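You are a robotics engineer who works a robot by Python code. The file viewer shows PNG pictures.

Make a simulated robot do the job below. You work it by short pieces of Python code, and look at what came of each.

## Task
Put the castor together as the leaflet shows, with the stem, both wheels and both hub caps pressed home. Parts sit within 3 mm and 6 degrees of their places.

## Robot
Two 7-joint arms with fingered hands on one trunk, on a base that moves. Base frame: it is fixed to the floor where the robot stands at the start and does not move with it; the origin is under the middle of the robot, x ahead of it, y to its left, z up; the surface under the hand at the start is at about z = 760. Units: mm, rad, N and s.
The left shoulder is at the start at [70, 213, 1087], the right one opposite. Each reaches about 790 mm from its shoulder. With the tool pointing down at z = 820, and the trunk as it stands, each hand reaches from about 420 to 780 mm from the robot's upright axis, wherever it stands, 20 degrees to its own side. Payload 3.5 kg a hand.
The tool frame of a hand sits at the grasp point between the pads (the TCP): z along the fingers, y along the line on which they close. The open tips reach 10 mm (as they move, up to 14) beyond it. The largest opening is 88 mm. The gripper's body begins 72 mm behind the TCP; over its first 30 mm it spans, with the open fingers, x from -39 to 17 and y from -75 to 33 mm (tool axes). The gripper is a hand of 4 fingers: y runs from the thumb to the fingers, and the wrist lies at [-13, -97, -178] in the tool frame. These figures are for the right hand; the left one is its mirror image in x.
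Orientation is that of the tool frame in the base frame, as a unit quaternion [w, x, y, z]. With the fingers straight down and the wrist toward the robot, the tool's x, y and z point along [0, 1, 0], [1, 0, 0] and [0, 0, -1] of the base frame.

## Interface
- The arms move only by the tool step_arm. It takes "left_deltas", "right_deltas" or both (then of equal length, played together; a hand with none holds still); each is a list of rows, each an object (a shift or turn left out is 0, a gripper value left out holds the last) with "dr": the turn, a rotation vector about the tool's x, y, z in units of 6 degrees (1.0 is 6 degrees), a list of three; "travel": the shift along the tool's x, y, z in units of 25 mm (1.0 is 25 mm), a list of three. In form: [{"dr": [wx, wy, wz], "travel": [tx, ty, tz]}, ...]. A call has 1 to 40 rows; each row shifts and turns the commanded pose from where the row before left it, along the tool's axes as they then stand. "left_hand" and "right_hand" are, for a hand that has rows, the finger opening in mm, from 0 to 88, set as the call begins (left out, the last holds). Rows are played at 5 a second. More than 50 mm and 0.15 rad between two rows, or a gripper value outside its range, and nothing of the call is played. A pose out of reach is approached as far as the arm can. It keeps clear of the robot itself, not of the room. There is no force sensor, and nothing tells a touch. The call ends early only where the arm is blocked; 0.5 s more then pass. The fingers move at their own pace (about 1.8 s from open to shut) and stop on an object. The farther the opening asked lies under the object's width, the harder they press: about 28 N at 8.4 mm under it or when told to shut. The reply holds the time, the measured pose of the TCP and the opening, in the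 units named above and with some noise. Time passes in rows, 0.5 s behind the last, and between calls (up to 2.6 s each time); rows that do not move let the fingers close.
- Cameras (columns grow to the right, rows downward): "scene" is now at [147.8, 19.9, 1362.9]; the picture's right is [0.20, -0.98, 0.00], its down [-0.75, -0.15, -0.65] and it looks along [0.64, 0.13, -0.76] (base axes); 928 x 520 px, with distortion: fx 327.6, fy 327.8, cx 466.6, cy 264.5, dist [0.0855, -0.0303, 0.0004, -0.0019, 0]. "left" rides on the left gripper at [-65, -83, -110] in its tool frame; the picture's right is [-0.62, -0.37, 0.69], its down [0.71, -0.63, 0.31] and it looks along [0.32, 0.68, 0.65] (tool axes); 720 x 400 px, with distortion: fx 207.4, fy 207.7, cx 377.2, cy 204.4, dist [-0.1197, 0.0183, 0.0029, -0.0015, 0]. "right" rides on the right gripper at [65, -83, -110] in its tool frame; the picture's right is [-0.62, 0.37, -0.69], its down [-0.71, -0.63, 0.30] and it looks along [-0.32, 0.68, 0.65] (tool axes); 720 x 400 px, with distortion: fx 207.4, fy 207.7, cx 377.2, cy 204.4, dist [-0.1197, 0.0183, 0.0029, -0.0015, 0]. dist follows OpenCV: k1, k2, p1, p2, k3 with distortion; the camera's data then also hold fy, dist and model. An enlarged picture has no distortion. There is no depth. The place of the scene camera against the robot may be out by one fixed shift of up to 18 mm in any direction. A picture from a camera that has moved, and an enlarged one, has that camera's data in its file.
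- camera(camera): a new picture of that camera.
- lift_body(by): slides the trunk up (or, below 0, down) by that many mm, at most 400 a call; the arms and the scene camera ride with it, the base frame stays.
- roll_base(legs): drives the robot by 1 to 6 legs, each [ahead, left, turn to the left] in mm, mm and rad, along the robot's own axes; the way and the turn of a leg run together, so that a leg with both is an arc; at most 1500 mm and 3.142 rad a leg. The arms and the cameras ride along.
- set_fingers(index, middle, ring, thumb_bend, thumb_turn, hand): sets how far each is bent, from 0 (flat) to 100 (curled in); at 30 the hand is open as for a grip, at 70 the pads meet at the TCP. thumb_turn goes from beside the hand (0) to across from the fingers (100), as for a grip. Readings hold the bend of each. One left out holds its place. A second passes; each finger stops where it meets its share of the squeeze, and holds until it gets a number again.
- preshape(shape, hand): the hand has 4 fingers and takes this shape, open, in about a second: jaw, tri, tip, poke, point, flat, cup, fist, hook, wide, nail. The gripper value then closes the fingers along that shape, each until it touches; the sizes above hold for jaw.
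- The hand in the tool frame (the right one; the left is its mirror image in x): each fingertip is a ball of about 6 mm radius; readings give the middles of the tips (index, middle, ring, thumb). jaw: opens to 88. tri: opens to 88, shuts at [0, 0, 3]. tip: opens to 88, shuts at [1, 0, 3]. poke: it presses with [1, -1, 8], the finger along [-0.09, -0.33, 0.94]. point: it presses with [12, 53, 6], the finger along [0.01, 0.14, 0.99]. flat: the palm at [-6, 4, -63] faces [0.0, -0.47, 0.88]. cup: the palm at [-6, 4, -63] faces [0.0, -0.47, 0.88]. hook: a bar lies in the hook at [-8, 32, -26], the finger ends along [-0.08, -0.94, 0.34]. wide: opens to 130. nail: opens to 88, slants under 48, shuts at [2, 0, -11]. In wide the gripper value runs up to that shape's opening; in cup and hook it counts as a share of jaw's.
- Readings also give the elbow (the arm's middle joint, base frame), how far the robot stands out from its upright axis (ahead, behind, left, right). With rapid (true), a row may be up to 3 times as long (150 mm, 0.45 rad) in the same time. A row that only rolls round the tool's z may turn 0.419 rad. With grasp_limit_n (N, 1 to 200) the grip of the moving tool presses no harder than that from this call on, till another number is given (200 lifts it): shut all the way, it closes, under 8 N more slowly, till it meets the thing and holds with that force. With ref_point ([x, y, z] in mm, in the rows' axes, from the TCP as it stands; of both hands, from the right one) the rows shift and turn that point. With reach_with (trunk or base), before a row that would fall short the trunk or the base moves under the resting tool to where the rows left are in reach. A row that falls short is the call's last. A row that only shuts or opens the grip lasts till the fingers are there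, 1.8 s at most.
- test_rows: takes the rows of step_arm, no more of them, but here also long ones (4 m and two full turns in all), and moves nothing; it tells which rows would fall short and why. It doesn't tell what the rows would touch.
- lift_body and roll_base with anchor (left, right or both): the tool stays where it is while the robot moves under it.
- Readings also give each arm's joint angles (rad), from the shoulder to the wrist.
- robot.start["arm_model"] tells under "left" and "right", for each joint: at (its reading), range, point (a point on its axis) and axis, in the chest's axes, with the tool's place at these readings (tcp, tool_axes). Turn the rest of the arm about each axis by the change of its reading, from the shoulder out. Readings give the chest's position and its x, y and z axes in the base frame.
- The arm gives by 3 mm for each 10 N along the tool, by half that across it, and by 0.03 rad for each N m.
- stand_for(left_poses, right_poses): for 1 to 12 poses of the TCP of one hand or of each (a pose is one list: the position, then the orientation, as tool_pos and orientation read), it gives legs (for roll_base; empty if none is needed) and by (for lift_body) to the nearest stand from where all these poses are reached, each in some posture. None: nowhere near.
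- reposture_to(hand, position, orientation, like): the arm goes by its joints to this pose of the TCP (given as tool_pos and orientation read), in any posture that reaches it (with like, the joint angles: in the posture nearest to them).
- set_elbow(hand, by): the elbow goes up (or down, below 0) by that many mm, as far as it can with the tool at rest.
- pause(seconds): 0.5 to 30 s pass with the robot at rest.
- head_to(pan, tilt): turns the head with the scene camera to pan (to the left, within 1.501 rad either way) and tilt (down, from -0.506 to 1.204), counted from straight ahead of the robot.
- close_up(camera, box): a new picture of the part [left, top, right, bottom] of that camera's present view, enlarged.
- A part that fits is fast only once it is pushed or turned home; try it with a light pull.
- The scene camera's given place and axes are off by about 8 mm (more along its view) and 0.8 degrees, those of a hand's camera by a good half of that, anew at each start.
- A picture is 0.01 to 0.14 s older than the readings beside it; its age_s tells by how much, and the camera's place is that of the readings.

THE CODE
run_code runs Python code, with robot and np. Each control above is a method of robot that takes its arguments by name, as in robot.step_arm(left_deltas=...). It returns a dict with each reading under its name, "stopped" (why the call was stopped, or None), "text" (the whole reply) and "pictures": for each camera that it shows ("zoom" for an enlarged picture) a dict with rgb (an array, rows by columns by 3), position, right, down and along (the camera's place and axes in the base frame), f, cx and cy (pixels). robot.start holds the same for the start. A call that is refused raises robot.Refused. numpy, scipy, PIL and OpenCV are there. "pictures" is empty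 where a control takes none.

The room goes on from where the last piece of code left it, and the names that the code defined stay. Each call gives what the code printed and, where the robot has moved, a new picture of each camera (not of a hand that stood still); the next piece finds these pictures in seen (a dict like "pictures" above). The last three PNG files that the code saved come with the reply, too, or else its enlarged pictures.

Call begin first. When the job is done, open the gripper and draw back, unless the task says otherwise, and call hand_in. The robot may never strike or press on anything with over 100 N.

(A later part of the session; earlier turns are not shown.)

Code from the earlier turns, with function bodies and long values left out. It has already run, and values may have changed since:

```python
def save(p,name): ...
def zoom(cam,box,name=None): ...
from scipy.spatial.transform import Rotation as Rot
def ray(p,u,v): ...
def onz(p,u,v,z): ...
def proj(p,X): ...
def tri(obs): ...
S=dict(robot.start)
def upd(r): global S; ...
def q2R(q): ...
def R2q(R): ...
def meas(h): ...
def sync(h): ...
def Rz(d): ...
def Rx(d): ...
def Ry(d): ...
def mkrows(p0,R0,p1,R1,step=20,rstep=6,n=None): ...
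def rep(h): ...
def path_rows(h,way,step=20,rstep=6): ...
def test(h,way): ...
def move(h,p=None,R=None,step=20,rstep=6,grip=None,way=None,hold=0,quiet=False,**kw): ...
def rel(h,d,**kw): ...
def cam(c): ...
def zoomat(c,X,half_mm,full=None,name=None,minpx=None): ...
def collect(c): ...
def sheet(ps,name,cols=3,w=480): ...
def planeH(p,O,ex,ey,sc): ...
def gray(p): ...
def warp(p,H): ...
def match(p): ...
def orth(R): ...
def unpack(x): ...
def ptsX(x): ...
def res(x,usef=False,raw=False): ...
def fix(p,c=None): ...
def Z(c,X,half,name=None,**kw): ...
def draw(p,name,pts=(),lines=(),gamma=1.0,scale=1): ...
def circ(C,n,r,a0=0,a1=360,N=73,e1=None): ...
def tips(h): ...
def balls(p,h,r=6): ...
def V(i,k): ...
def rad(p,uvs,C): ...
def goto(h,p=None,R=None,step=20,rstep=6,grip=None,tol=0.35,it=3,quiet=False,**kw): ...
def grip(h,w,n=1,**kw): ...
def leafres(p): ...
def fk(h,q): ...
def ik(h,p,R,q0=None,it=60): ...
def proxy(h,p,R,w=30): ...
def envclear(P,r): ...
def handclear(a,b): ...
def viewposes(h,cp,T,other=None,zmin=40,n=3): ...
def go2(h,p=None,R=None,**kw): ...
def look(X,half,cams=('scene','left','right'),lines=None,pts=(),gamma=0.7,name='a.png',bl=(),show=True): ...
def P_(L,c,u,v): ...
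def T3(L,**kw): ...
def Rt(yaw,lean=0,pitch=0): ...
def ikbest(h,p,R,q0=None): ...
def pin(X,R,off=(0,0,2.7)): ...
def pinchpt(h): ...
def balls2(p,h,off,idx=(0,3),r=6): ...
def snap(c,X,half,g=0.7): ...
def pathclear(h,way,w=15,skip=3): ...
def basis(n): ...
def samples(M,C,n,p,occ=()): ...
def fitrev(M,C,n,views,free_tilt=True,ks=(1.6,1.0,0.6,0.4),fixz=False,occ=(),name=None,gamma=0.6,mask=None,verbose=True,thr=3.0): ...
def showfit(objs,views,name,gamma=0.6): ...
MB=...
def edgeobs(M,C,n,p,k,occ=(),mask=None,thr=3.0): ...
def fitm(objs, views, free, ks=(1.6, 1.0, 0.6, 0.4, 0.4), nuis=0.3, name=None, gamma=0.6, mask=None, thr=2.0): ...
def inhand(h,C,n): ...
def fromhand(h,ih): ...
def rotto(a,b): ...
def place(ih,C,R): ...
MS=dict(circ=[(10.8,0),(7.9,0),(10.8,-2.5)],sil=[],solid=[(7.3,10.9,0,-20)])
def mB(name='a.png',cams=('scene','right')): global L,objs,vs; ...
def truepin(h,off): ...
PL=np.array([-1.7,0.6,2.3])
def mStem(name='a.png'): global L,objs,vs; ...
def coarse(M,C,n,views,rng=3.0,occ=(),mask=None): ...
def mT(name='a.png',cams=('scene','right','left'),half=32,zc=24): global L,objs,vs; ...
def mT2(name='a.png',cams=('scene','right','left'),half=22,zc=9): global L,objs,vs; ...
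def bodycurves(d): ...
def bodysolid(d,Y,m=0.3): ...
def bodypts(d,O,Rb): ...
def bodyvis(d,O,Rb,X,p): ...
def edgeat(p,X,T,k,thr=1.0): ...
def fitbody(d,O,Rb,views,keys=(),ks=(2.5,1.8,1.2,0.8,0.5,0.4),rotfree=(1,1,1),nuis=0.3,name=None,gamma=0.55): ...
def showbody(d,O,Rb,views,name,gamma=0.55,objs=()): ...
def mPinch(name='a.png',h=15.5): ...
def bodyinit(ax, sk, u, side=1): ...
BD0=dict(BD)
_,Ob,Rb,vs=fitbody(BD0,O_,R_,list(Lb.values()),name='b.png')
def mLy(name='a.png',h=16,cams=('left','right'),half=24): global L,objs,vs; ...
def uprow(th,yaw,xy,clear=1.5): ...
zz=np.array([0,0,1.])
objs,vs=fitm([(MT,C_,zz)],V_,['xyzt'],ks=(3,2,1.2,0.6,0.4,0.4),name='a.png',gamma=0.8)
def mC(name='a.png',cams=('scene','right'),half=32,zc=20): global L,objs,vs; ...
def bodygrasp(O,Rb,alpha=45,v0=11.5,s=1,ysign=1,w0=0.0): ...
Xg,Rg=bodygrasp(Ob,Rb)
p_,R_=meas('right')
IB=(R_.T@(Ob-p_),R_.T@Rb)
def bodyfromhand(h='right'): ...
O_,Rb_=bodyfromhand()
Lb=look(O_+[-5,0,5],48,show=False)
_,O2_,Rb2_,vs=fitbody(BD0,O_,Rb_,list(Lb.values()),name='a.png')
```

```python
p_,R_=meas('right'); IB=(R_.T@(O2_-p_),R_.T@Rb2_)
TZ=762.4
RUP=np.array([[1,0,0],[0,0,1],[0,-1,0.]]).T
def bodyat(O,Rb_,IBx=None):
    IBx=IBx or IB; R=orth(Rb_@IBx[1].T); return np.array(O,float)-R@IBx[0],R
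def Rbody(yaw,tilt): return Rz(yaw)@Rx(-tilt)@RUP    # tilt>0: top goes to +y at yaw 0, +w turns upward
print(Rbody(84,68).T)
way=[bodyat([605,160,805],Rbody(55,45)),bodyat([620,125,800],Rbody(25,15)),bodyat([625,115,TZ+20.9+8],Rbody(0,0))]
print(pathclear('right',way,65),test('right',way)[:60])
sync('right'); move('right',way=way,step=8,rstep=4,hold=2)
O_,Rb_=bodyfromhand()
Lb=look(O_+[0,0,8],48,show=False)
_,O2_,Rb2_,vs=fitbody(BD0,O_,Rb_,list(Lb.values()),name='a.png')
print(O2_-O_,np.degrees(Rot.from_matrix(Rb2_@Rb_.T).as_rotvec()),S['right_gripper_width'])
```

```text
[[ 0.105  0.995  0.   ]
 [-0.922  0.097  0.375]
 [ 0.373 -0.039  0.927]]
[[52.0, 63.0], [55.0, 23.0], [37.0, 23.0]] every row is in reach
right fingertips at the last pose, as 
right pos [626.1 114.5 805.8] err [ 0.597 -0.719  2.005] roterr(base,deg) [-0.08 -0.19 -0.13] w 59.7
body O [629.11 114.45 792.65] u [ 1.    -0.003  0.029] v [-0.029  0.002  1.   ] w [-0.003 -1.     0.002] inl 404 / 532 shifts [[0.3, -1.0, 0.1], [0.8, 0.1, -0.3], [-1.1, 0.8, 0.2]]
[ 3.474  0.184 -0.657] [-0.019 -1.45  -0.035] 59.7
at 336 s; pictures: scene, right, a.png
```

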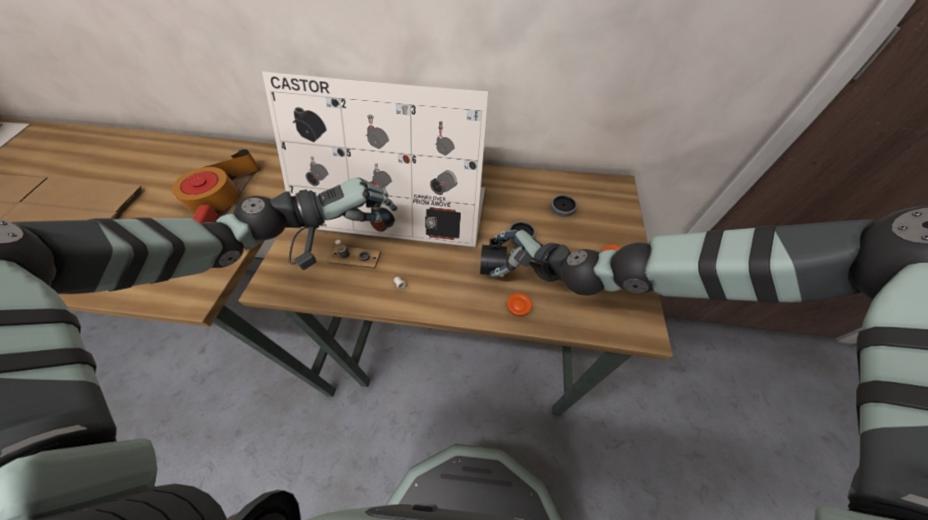

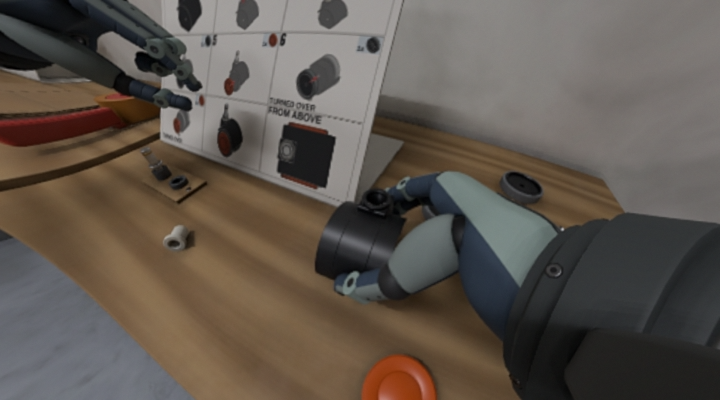

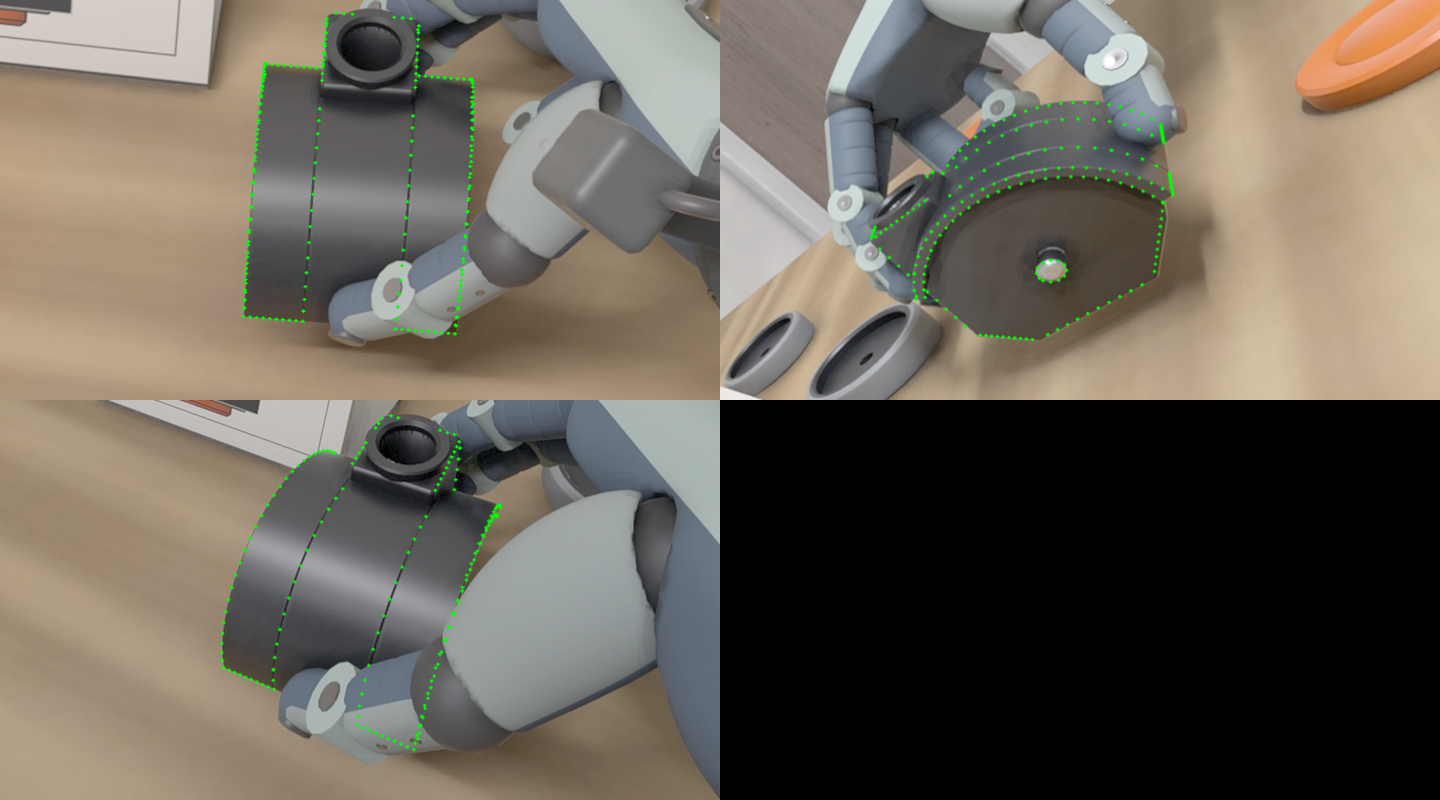

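```python
p_,R_=meas('right'); IB=(R_.T@(O2_-p_),R_.T@Rb2_)
sync('right'); move('right',*bodyat([629,114.5,TZ+20.9-0.7],Rbody(0,0)),step=2,rstep=1,hold=2)
O_,Rb_=bodyfromhand()
Lb=look(O_+[0,0,8],48,show=False)
_,Ob,Rb,vs=fitbody(BD0,O_,Rb_,list(Lb.values()),name='a.png')
sc=fix(cam('scene'),'scene'); X0=onz(sc,400,283,771)
L=look(X0,22,gamma=0.8,name='b.png')
```

```text
right pos [626.2 115.1 797.1] err [-0.165  0.579  1.266] roterr(base,deg) [ 0.09  0.07 -0.07] w 59.7
body O [627.43 115.41 783.96] u [1.    0.002 0.003] v [-0.003  0.001  1.   ] w [ 0.002 -1.     0.001] inl 399 / 528 shifts [[0.3, -1.0, 0.1], [0.5, -0.1, 0.1], [-0.7, 1.0, -0.2]]
at 338 s; pictures: scene, right, a.png, b.png
```

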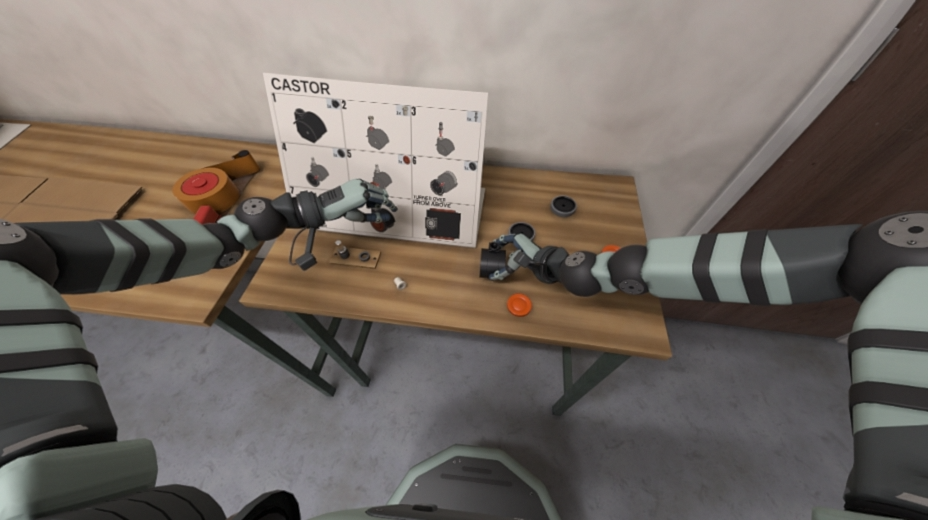

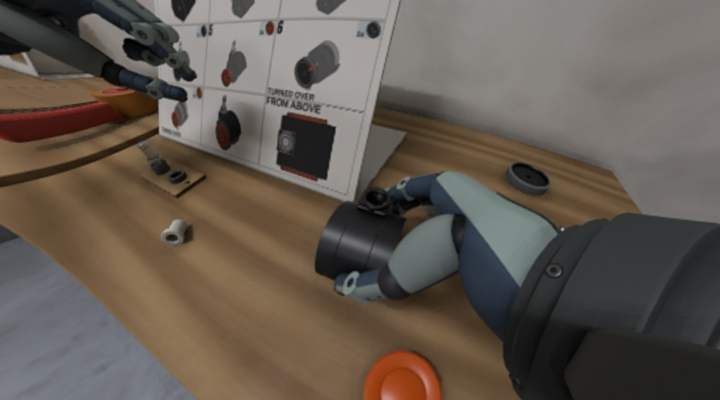

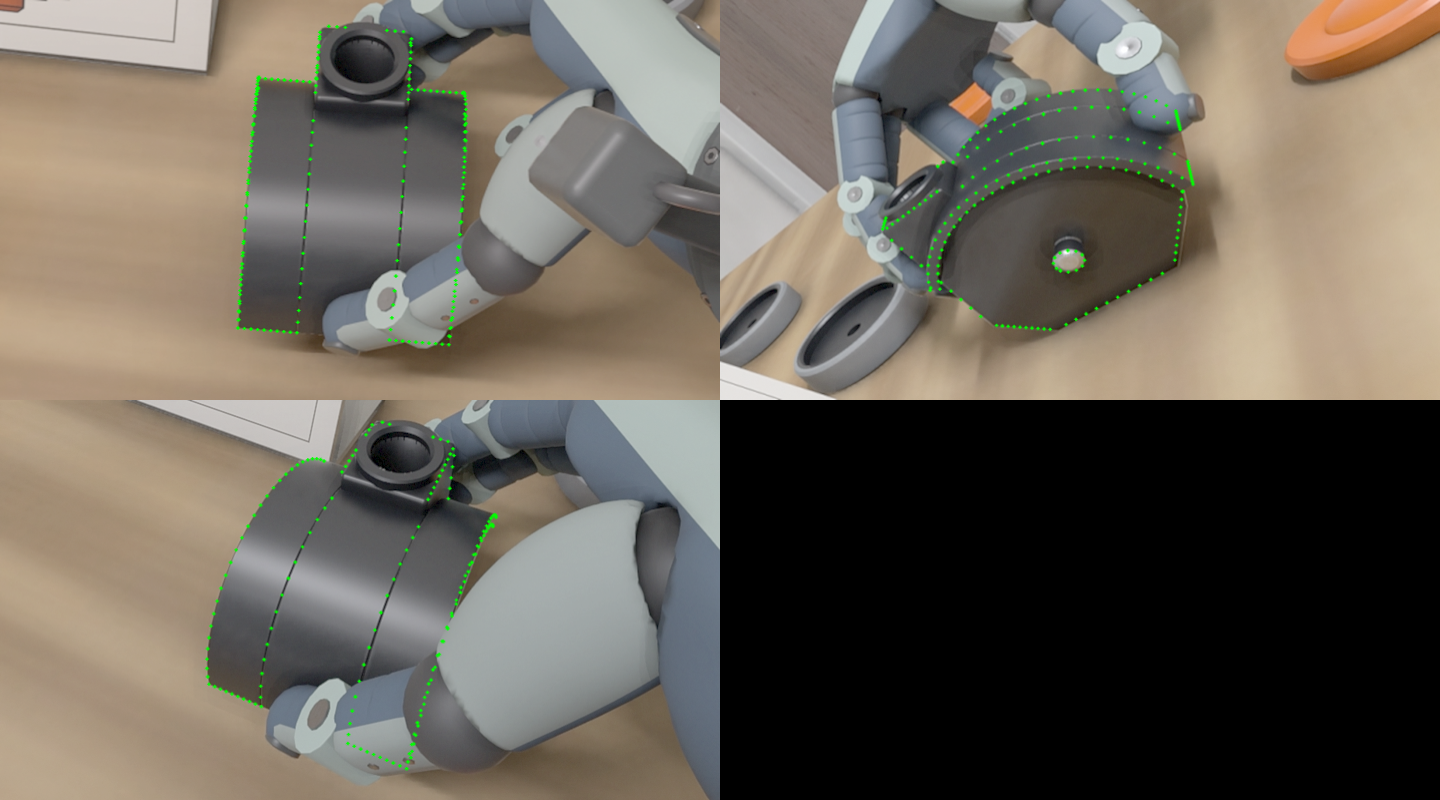

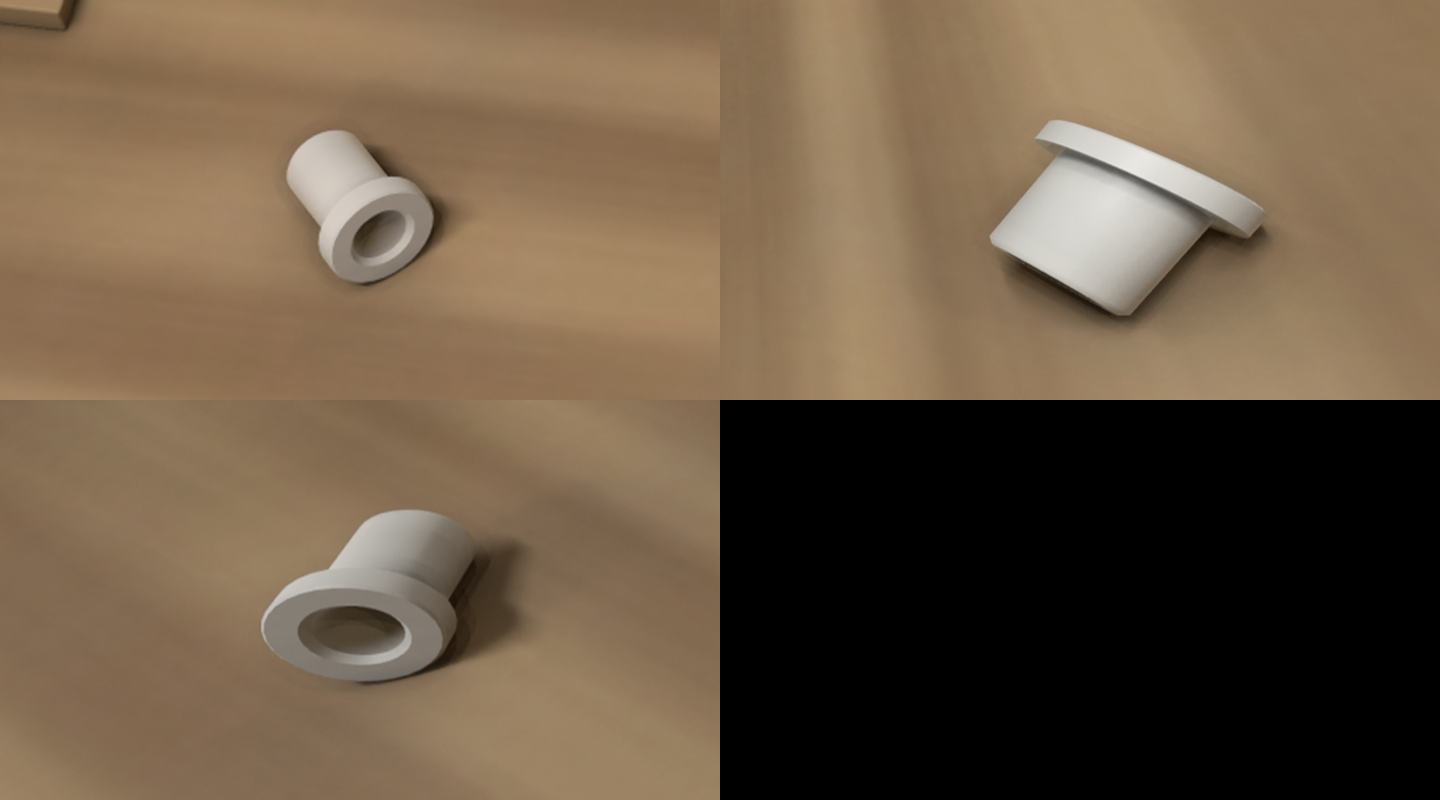

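```python
F=T3(L,scene=(383,237),right=(352,634))
(o,),vs=fitm([(MB,F,[-0.74,-0.65,0.146])],list(L.values()),['xyzt'],ks=(2.5,1.6,1,0.6,0.4,0.4),name='b.png',gamma=0.8)
Cb,nb=o[1:]; yawb=np.degrees(np.arctan2(nb[1],nb[0]))+90; print(yawb,np.degrees(np.arcsin(nb[2])))
G=Cb-10*nb; R1c=Rt(yawb,37)
way=[([600,320,870],Rt(-55,10)),(G+[0,0,50]-R1c@PL,R1c),(G+[0,0,14]-R1c@PL,R1c)]
print(pathclear('left',way+[(G-R1c@PL,R1c)]),test('left',way+[(G-R1c@PL,R1c)])[:60])
sync('left'); move('left',way=way[:2],grip=30); go2('left',*way[2],step=8,hold=2)
def mLb(name='a.png',cams=('left','right'),half=22):
    global objs,vs,L
    L=look(G+[0,0,4],half,cams=cams,show=False);V_=list(L.values())
    objs,vs=fitm([(MB,Cb,nb)],V_,[''],ks=(3,2,1.2,0.6,0.4),nuis=0.3)
    sheet([draw(p,None,gamma=0.8,pts=[G],lines=[np.array([Cb,Cb-21*nb]),circ(Cb,nb,9.9)]) for p in vs],name,2,720)
    shl=vs[0]['position']-L['left']['position']
    e=G-shl-truepin('left',PL);print('barrel - pinch (base)',e);return e
e=mLb()
```

```text
[567.264 295.995 771.967] [0.12 0.12]
 obj 0 C [567.62 296.44 771.43] n [-0.729 -0.668  0.149] inl ['122/162', '105/122', '124/159']
 view shifts [[0.1, 0.1, 0.1], [0.1, -0.1, -0.1], [-0.1, 0.0, -0.0]]
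-47.51921576210259 8.544198572438903
[[113.0, 81.0], [70.0, 113.0], [34.0, 101.0], [20.0, 94.0]] every row is in reach
left fingertips at the last pose, as n
left pos [573.8 303.7 826.6] err [-0.688  0.162  3.8  ] roterr(base,deg) [ 0.13  0.14 -0.12] w 28.6
left pos [572.7 303.5 785.7] err [-1.788 -0.038 -1.1  ] roterr(base,deg) [ 0.22  0.21 -0.12] w 28.6
 obj 0 C [567.62 296.44 771.43] n [-0.729 -0.668  0.149] inl ['96/146', '106/150']
 view shifts [[-0.3, -0.1, 0.0], [-1.2, 0.2, 0.3]]
barrel - pinch (base) [  2.092   0.119 -12.921]
at 343 s; pictures: scene, left, b.png, a.png
```

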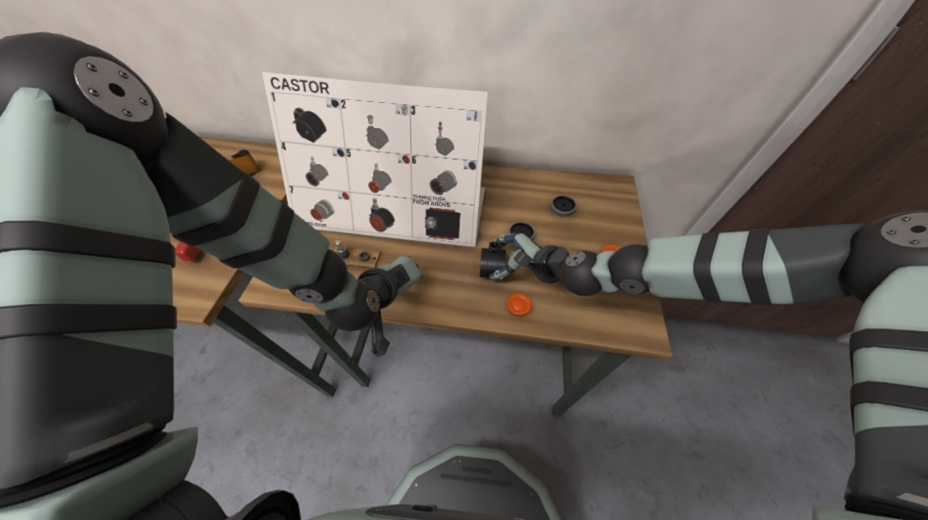

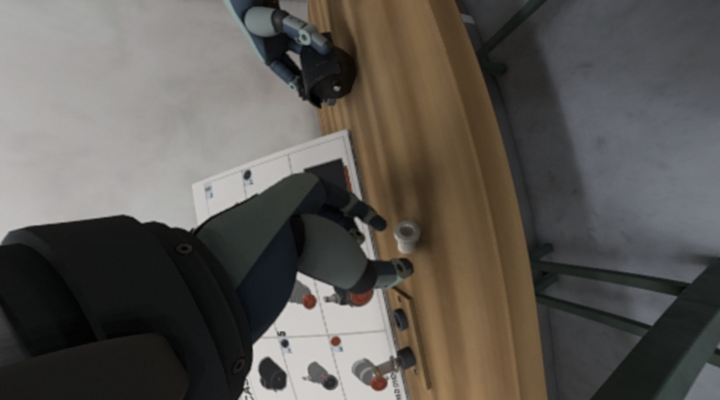

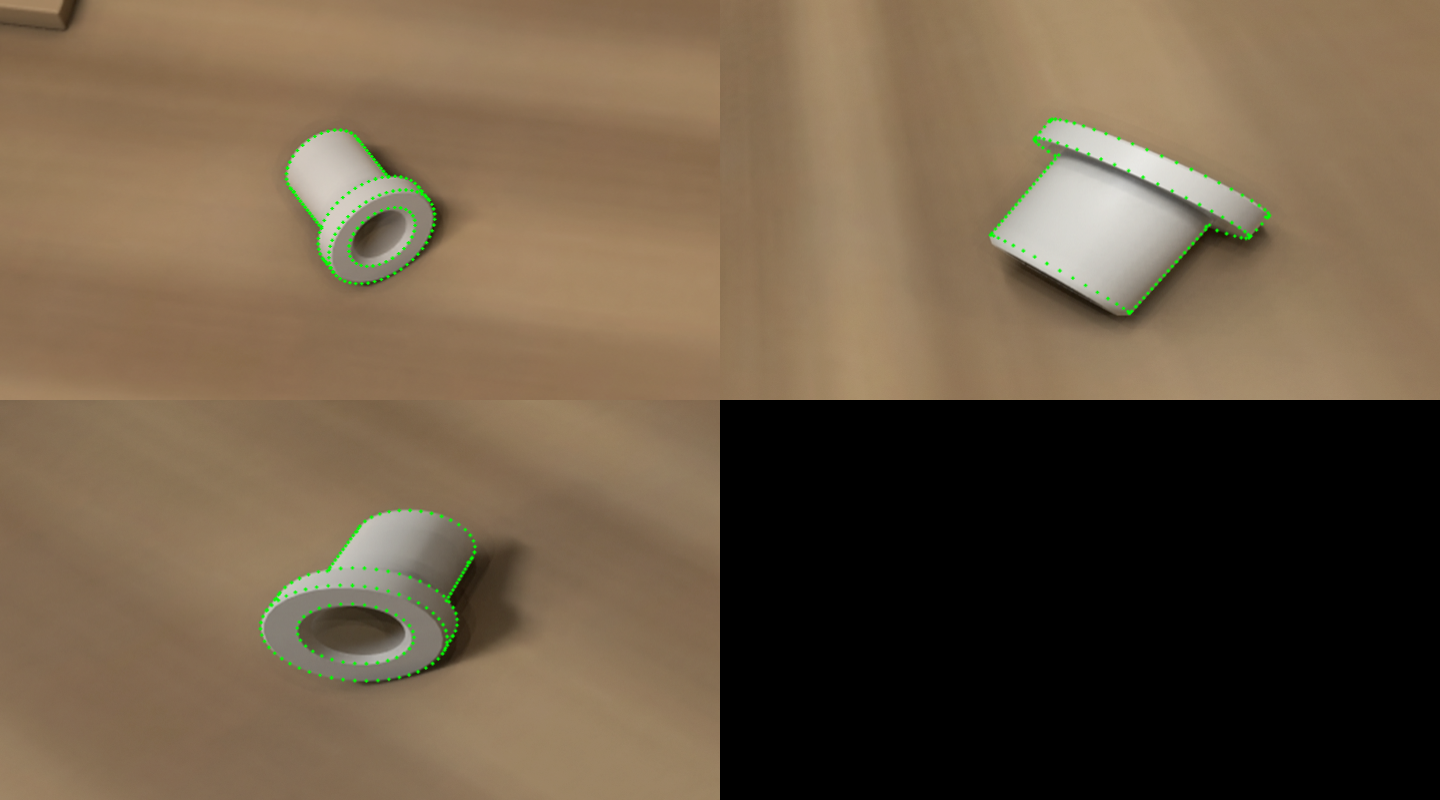

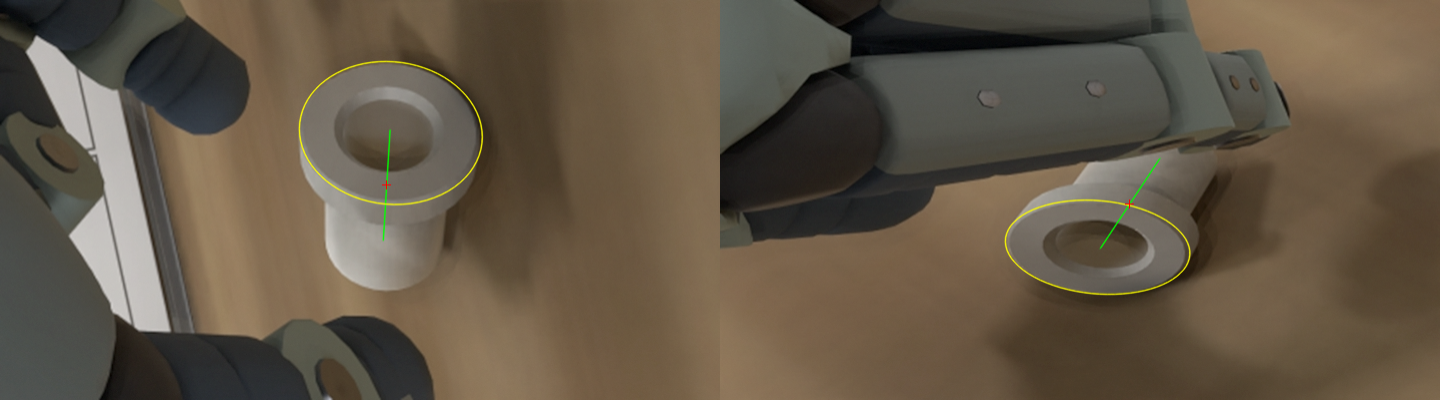

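```python
rel('left',e+[0,0,4],step=4,hold=1,quiet=True); rel('left',[0,0,-4],step=2,hold=2); e=mLb(half=18)
for i in range(3):
    if abs(e[2])<0.9 and np.hypot(*e[:2])<1.6: break
    rel('left',0.6*e,hold=2); e=mLb(half=18)
```

```text
left pos [575.7 304.4 772.9] err [-0.88   0.743 -0.979] roterr(base,deg) [ 0.22  0.21 -0.12] w 28.6
 obj 0 C [567.62 296.44 771.43] n [-0.729 -0.668  0.149] inl ['102/147', '68/105']
 view shifts [[0.0, 0.6, 0.7], [-1.2, 0.2, 0.2]]
barrel - pinch (base) [-1.201 -1.436 -0.84 ]
left pos [575.9 303.5 769.8] err [ 0.041  0.704 -3.575] roterr(base,deg) [ 0.13  0.14 -0.12] w 28.6
 obj 0 C [567.62 296.44 771.43] n [-0.729 -0.668  0.149] inl ['109/146', '64/98']
 view shifts [[-0.3, 0.1, -0.1], [-1.2, 0.2, 0.2]]
barrel - pinch (base) [-1.12  -0.027  3.079]
left pos [575.9 303.4 772.7] err [ 0.713  0.621 -2.522] roterr(base,deg) [ 0.22  0.21 -0.12] w 28.6
 obj 0 C [567.62 296.44 771.43] n [-0.729 -0.668  0.149] inl ['99/146', '62/94']
 view shifts [[-0.4, -0.3, -0.5], [-1.2, 0.2, 0.2]]
barrel - pinch (base) [-1.028  0.473  0.585]
at 346 s; pictures: scene, left, a.png
```

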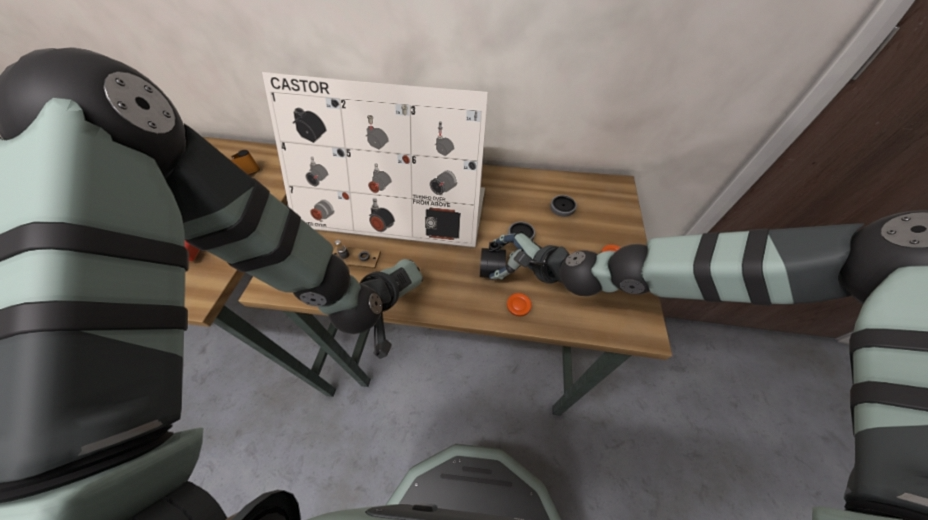

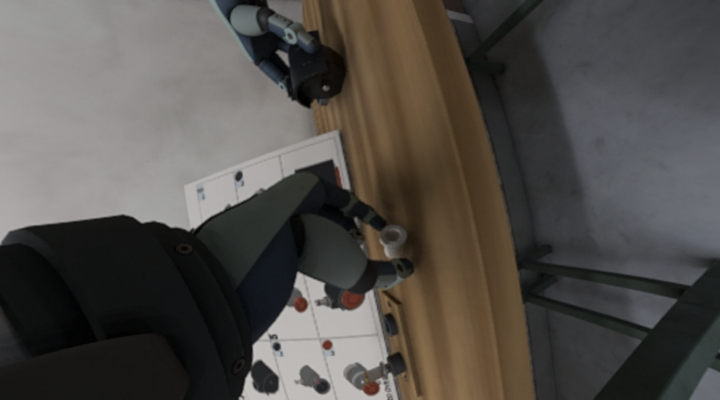

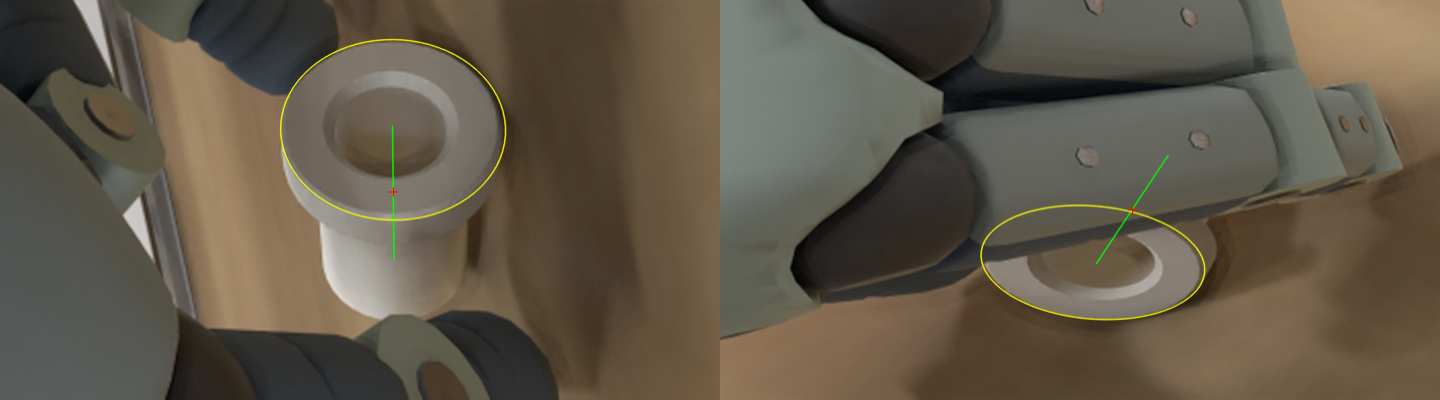

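```python
for i in range(3):
    rel('left',[0.4*e[0],0.4*e[1],0.7*(e[2]-1.6)],hold=2); e=mLb(half=18)
    if 0.9<e[2]<2.6 and np.hypot(*e[:2])<1.8: break
grip('left',0,7,grasp_limit_n=2.5)
ims=[snap('left',G,18,0.8)]
rel('left',[0,0,18],step=3,hold=1); ims.append(snap('left',truepin('left',PL),18,0.8)); sheet(ims,'b.png',2,600)
if S['left_gripper_width']>8:
    Rs=Rt(-15,-44.5); Q=np.array([575,290,800.])
    move('left',way=[(Q-Rt(-35,0)@PL,Rt(-35,0)),(Q-Rs@PL,Rs)],step=10,rstep=4,hold=2)
    Cg=truepin('left',PL)+[0,0,10]
    L=look(Cg-[0,0,10],22,show=False);V_=list(L.values())
    C_=coarse(MB,Cg,zz,V_,4)
    (o,),vs=fitm([(MB,C_,zz)],V_,['xyzt'],ks=(2.5,1.6,1,0.6,0.4,0.4),name='a.png',gamma=0.8)
    IH=inhand('left',*o[1:]);print(IH)
```

```text
left pos [574.5 304.2 771.8] err [-0.276  1.231 -2.712] roterr(base,deg) [ 0.22  0.21 -0.12] w 28.6
 obj 0 C [567.62 296.44 771.43] n [-0.729 -0.668  0.149] inl ['109/148', '57/87']
 view shifts [[0.2, -1.1, 0.5], [-1.2, 0.2, 0.2]]
barrel - pinch (base) [-0.198  0.459  0.491]
left pos [574.7 303.1 771.7] err [ 0.004 -0.052 -2.036] roterr(base,deg) [ 0.22  0.21 -0.12] w 28.6
 obj 0 C [567.62 296.44 771.43] n [-0.729 -0.668  0.149] inl ['113/148', '55/83']
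 view shifts [[-0.1, 0.6, 0.2], [-1.1, 0.2, 0.2]]
barrel - pinch (base) [-0.06  -0.185  0.859]
left pos [573.9 302.5 769.8] err [-0.772 -0.578 -3.417] roterr(base,deg) [ 0.22  0.21 -0.12] w 28.6
 obj 0 C [567.62 296.44 771.43] n [-0.729 -0.668  0.149] inl ['106/144', '52/78']
 view shifts [[-0.1, 0.4, 0.6], [-1.0, 0.2, 0.2]]
barrel - pinch (base) [0.726 0.621 2.37 ]
left w 11.6 [[-1.3, 9.6, 3.1], [7.4, -3.3, -44.0], [22.0, -4.7, -50.0], [0.9, -12.8, 2.1]] [66.0, 96.0, 98.0, 63.0, 100.0]
left pos [574.4 304.  788.8] err [-0.272  0.922 -2.417] roterr(base,deg) [ 0.13  0.14 -0.12] w 11.6
left pos [574.  291.5 797.9] err [-1.152 -1.384 -2.549] roterr(base,deg) [-0.1   0.02 -0.02] w 9.8
 obj 0 C [573.62 290.13 807.11] n [ 0.008 -0.023  1.   ] inl ['122/141', '105/125', '122/160']
 view shifts [[0.1, -0.1, 0.2], [-0.1, -0.0, 0.0], [-0.0, 0.1, -0.2]]
(array([-7.478, -0.008, -5.561]), array([-0.717,  0.014, -0.697]))
at 358 s; pictures: scene, left, b.png, a.png
```

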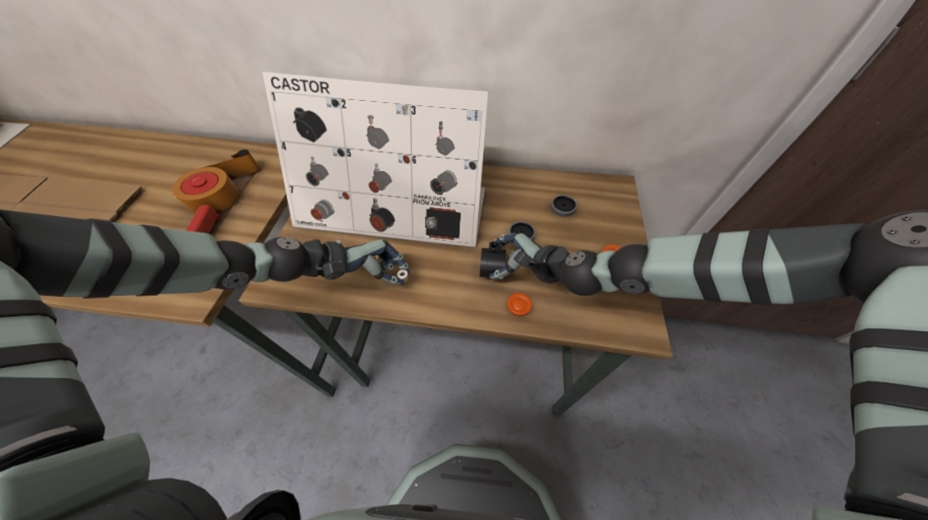

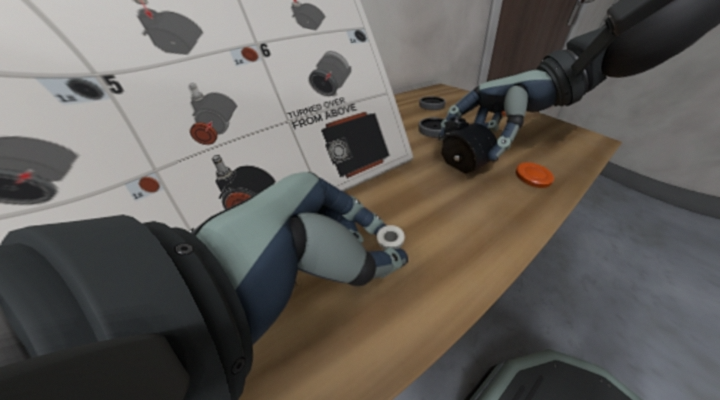

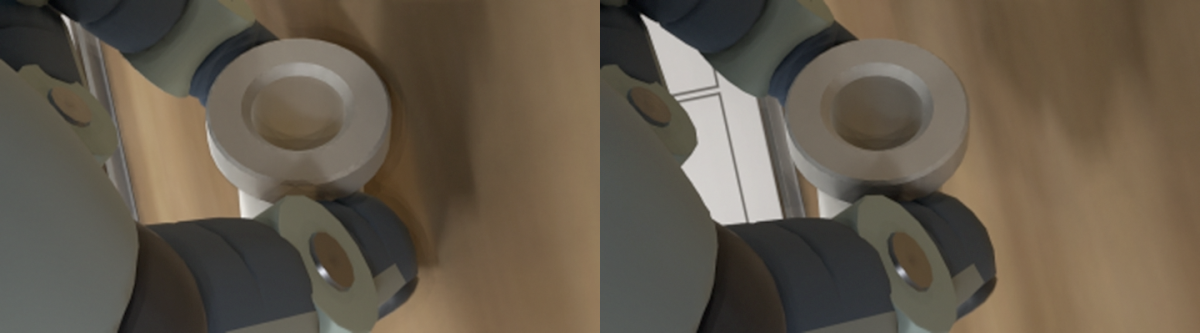

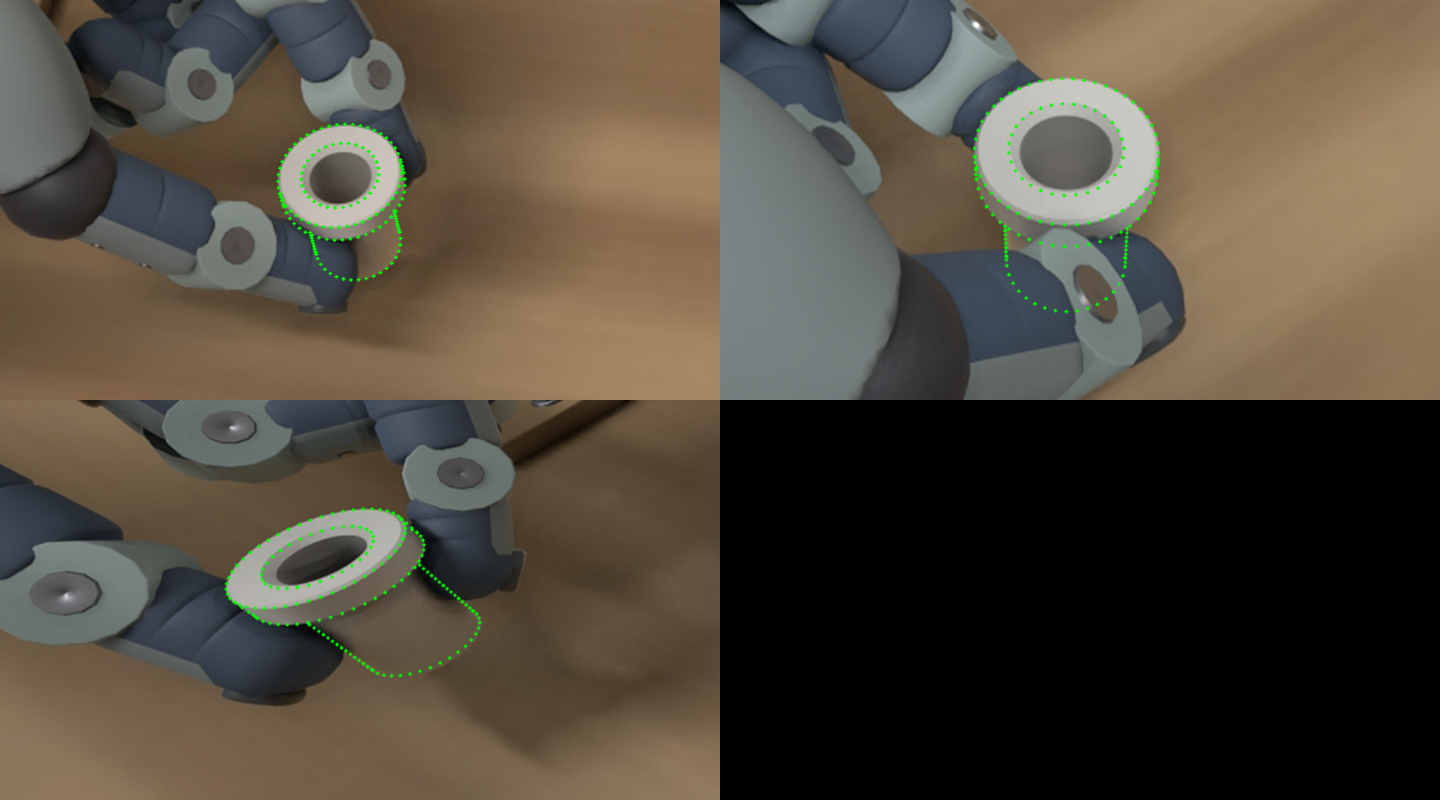

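```python
SK=Ob+Rb@np.array([20.7,39.6,0]); print(SK)
Rs=rotto(o[2],zz)@meas('left')[1]
pr=proxy('right',*meas('right'),65)
for dy in(0,10,-10,-20):
    R_=Rz(dy)@Rs;pl_=proxy('left',place(IH,SK+[0,0,15],R_),R_,14)
    D=np.linalg.norm(pl_[0][:,None]-pr[0][None],axis=2)-pl_[1][:,None]-pr[1][None];print(dy,D.min().round(0),np.unravel_index(D.argmin(),D.shape),D[-2:,-2:].min().round(0),envclear(*pl_))
way=[(place(IH,[600,230,865],Rs),Rs),(place(IH,SK+[0,0,42],Rs),Rs),(place(IH,SK+[0,0,21.5+7],Rs),Rs)]
print(pathclear('left',way),test('left',way+[(place(IH,SK+[0,0,15],Rs),Rs)])[:200])
```

```text
[648.034 115.494 823.611]
0 8.0 (np.int64(0), np.int64(3)) 53.0 (np.float64(48.42716311633069), np.float64(25.414032844630604))
10 9.0 (np.int64(0), np.int64(3)) 38.0 (np.float64(48.42716311633069), np.float64(30.44898529129567))
-10 7.0 (np.int64(1), np.int64(3)) 68.0 (np.float64(48.42716311633069), np.float64(21.172360153646977))
-20 4.0 (np.int64(1), np.int64(3)) 82.0 (np.float64(48.42716311633069), np.float64(14.468271726157347))
[[35.0, 81.0], [90.0, 39.0], [77.0, 32.0]] every row is in reach
left fingertips at the last pose, as now bent (base frame): [[656.0, 112.0, 827.0], [654.0, 153.0, 853.0], [656.0, 168.0, 848.0], [635.0, 119.0, 826.0]]
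at 358 s; pictures: scene
```

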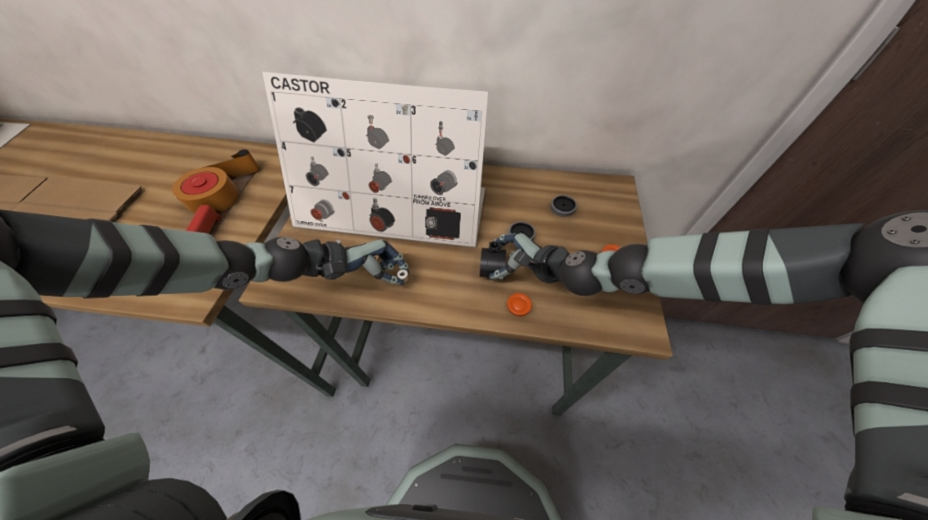

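```python
sync('left'); move('left',way=way[:2],step=9,rstep=4)
if S['left_gripper_width']>7: go2('left',*way[2],step=4,hold=2)
rep('right')
def mB(name='a.png',cams=('scene','right','left'),nS=zz):
    global objs,vs,L,SK
    L=look(SK+[0,0,8],22,cams=cams,show=False);V_=list(L.values())
    C_,n_=fromhand('left',IH);C_=coarse(MB,C_,n_,V_,3.5); S_=coarse(MS,SK,nS,V_[:2],3.0,occ=[(MB,C_,n_)])
    objs,vs=fitm([(MS,S_,nS),(MB,C_,n_)],V_,['xyz','xyzt'],ks=(1.6,1.2,0.6,0.4,0.4),name=name,gamma=0.55)
    e=objs[1][1]-21.5*objs[1][2]-objs[0][1]; print('bottom - socket',e.round(2)); return e
Lb=look(Ob+[0,0,15],48,show=False)
_,Ob,Rb,vs=fitbody(BD0,Ob,Rb,list(Lb.values()),name='b.png'); SK=Ob+Rb@np.array([20.7,39.6,0]); print(SK)
e=mB(nS=Rb[:,1])
```

```text
left pos [647.8 121.  859. ] err [-0.681  4.353  2.625] roterr(base,deg) [-0.29  0.11 -0.04] w 9.8
left pos [648.2 114.4 841.2] err [-0.281 -2.247 -1.675] roterr(base,deg) [ 0.34 -0.19 -0.13] w 9.8
right pos [626.9 113.2 796.6] err [ 0.535 -1.321  0.766] roterr(base,deg) [0.09 0.01 0.08] w 59.7
body O [629.2  114.7  781.65] u [ 1.    -0.018  0.011] v [-0.01   0.007  1.   ] w [-0.018 -1.     0.007] inl 354 / 486 shifts [[0.6, -0.5, 0.2], [-0.3, -0.7, -0.2], [-0.3, 1.3, 0.0]]
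[649.476 114.592 821.469]
 obj 0 C [653.23 114.41 818.67] n [-0.01   0.007  1.   ] inl ['45/74', '45/80', '9/32']
 obj 1 C [650.09 110.81 849.61] n [-0.011 -0.008  1.   ] inl ['118/144', '34/93', '93/112']
 view shifts [[0.5, -0.2, 0.4], [-0.3, 0.4, -0.2], [-0.1, -0.2, -0.3]]
bottom - socket [-2.89 -3.44  9.44]
at 365 s; pictures: scene, left, b.png, a.png
```

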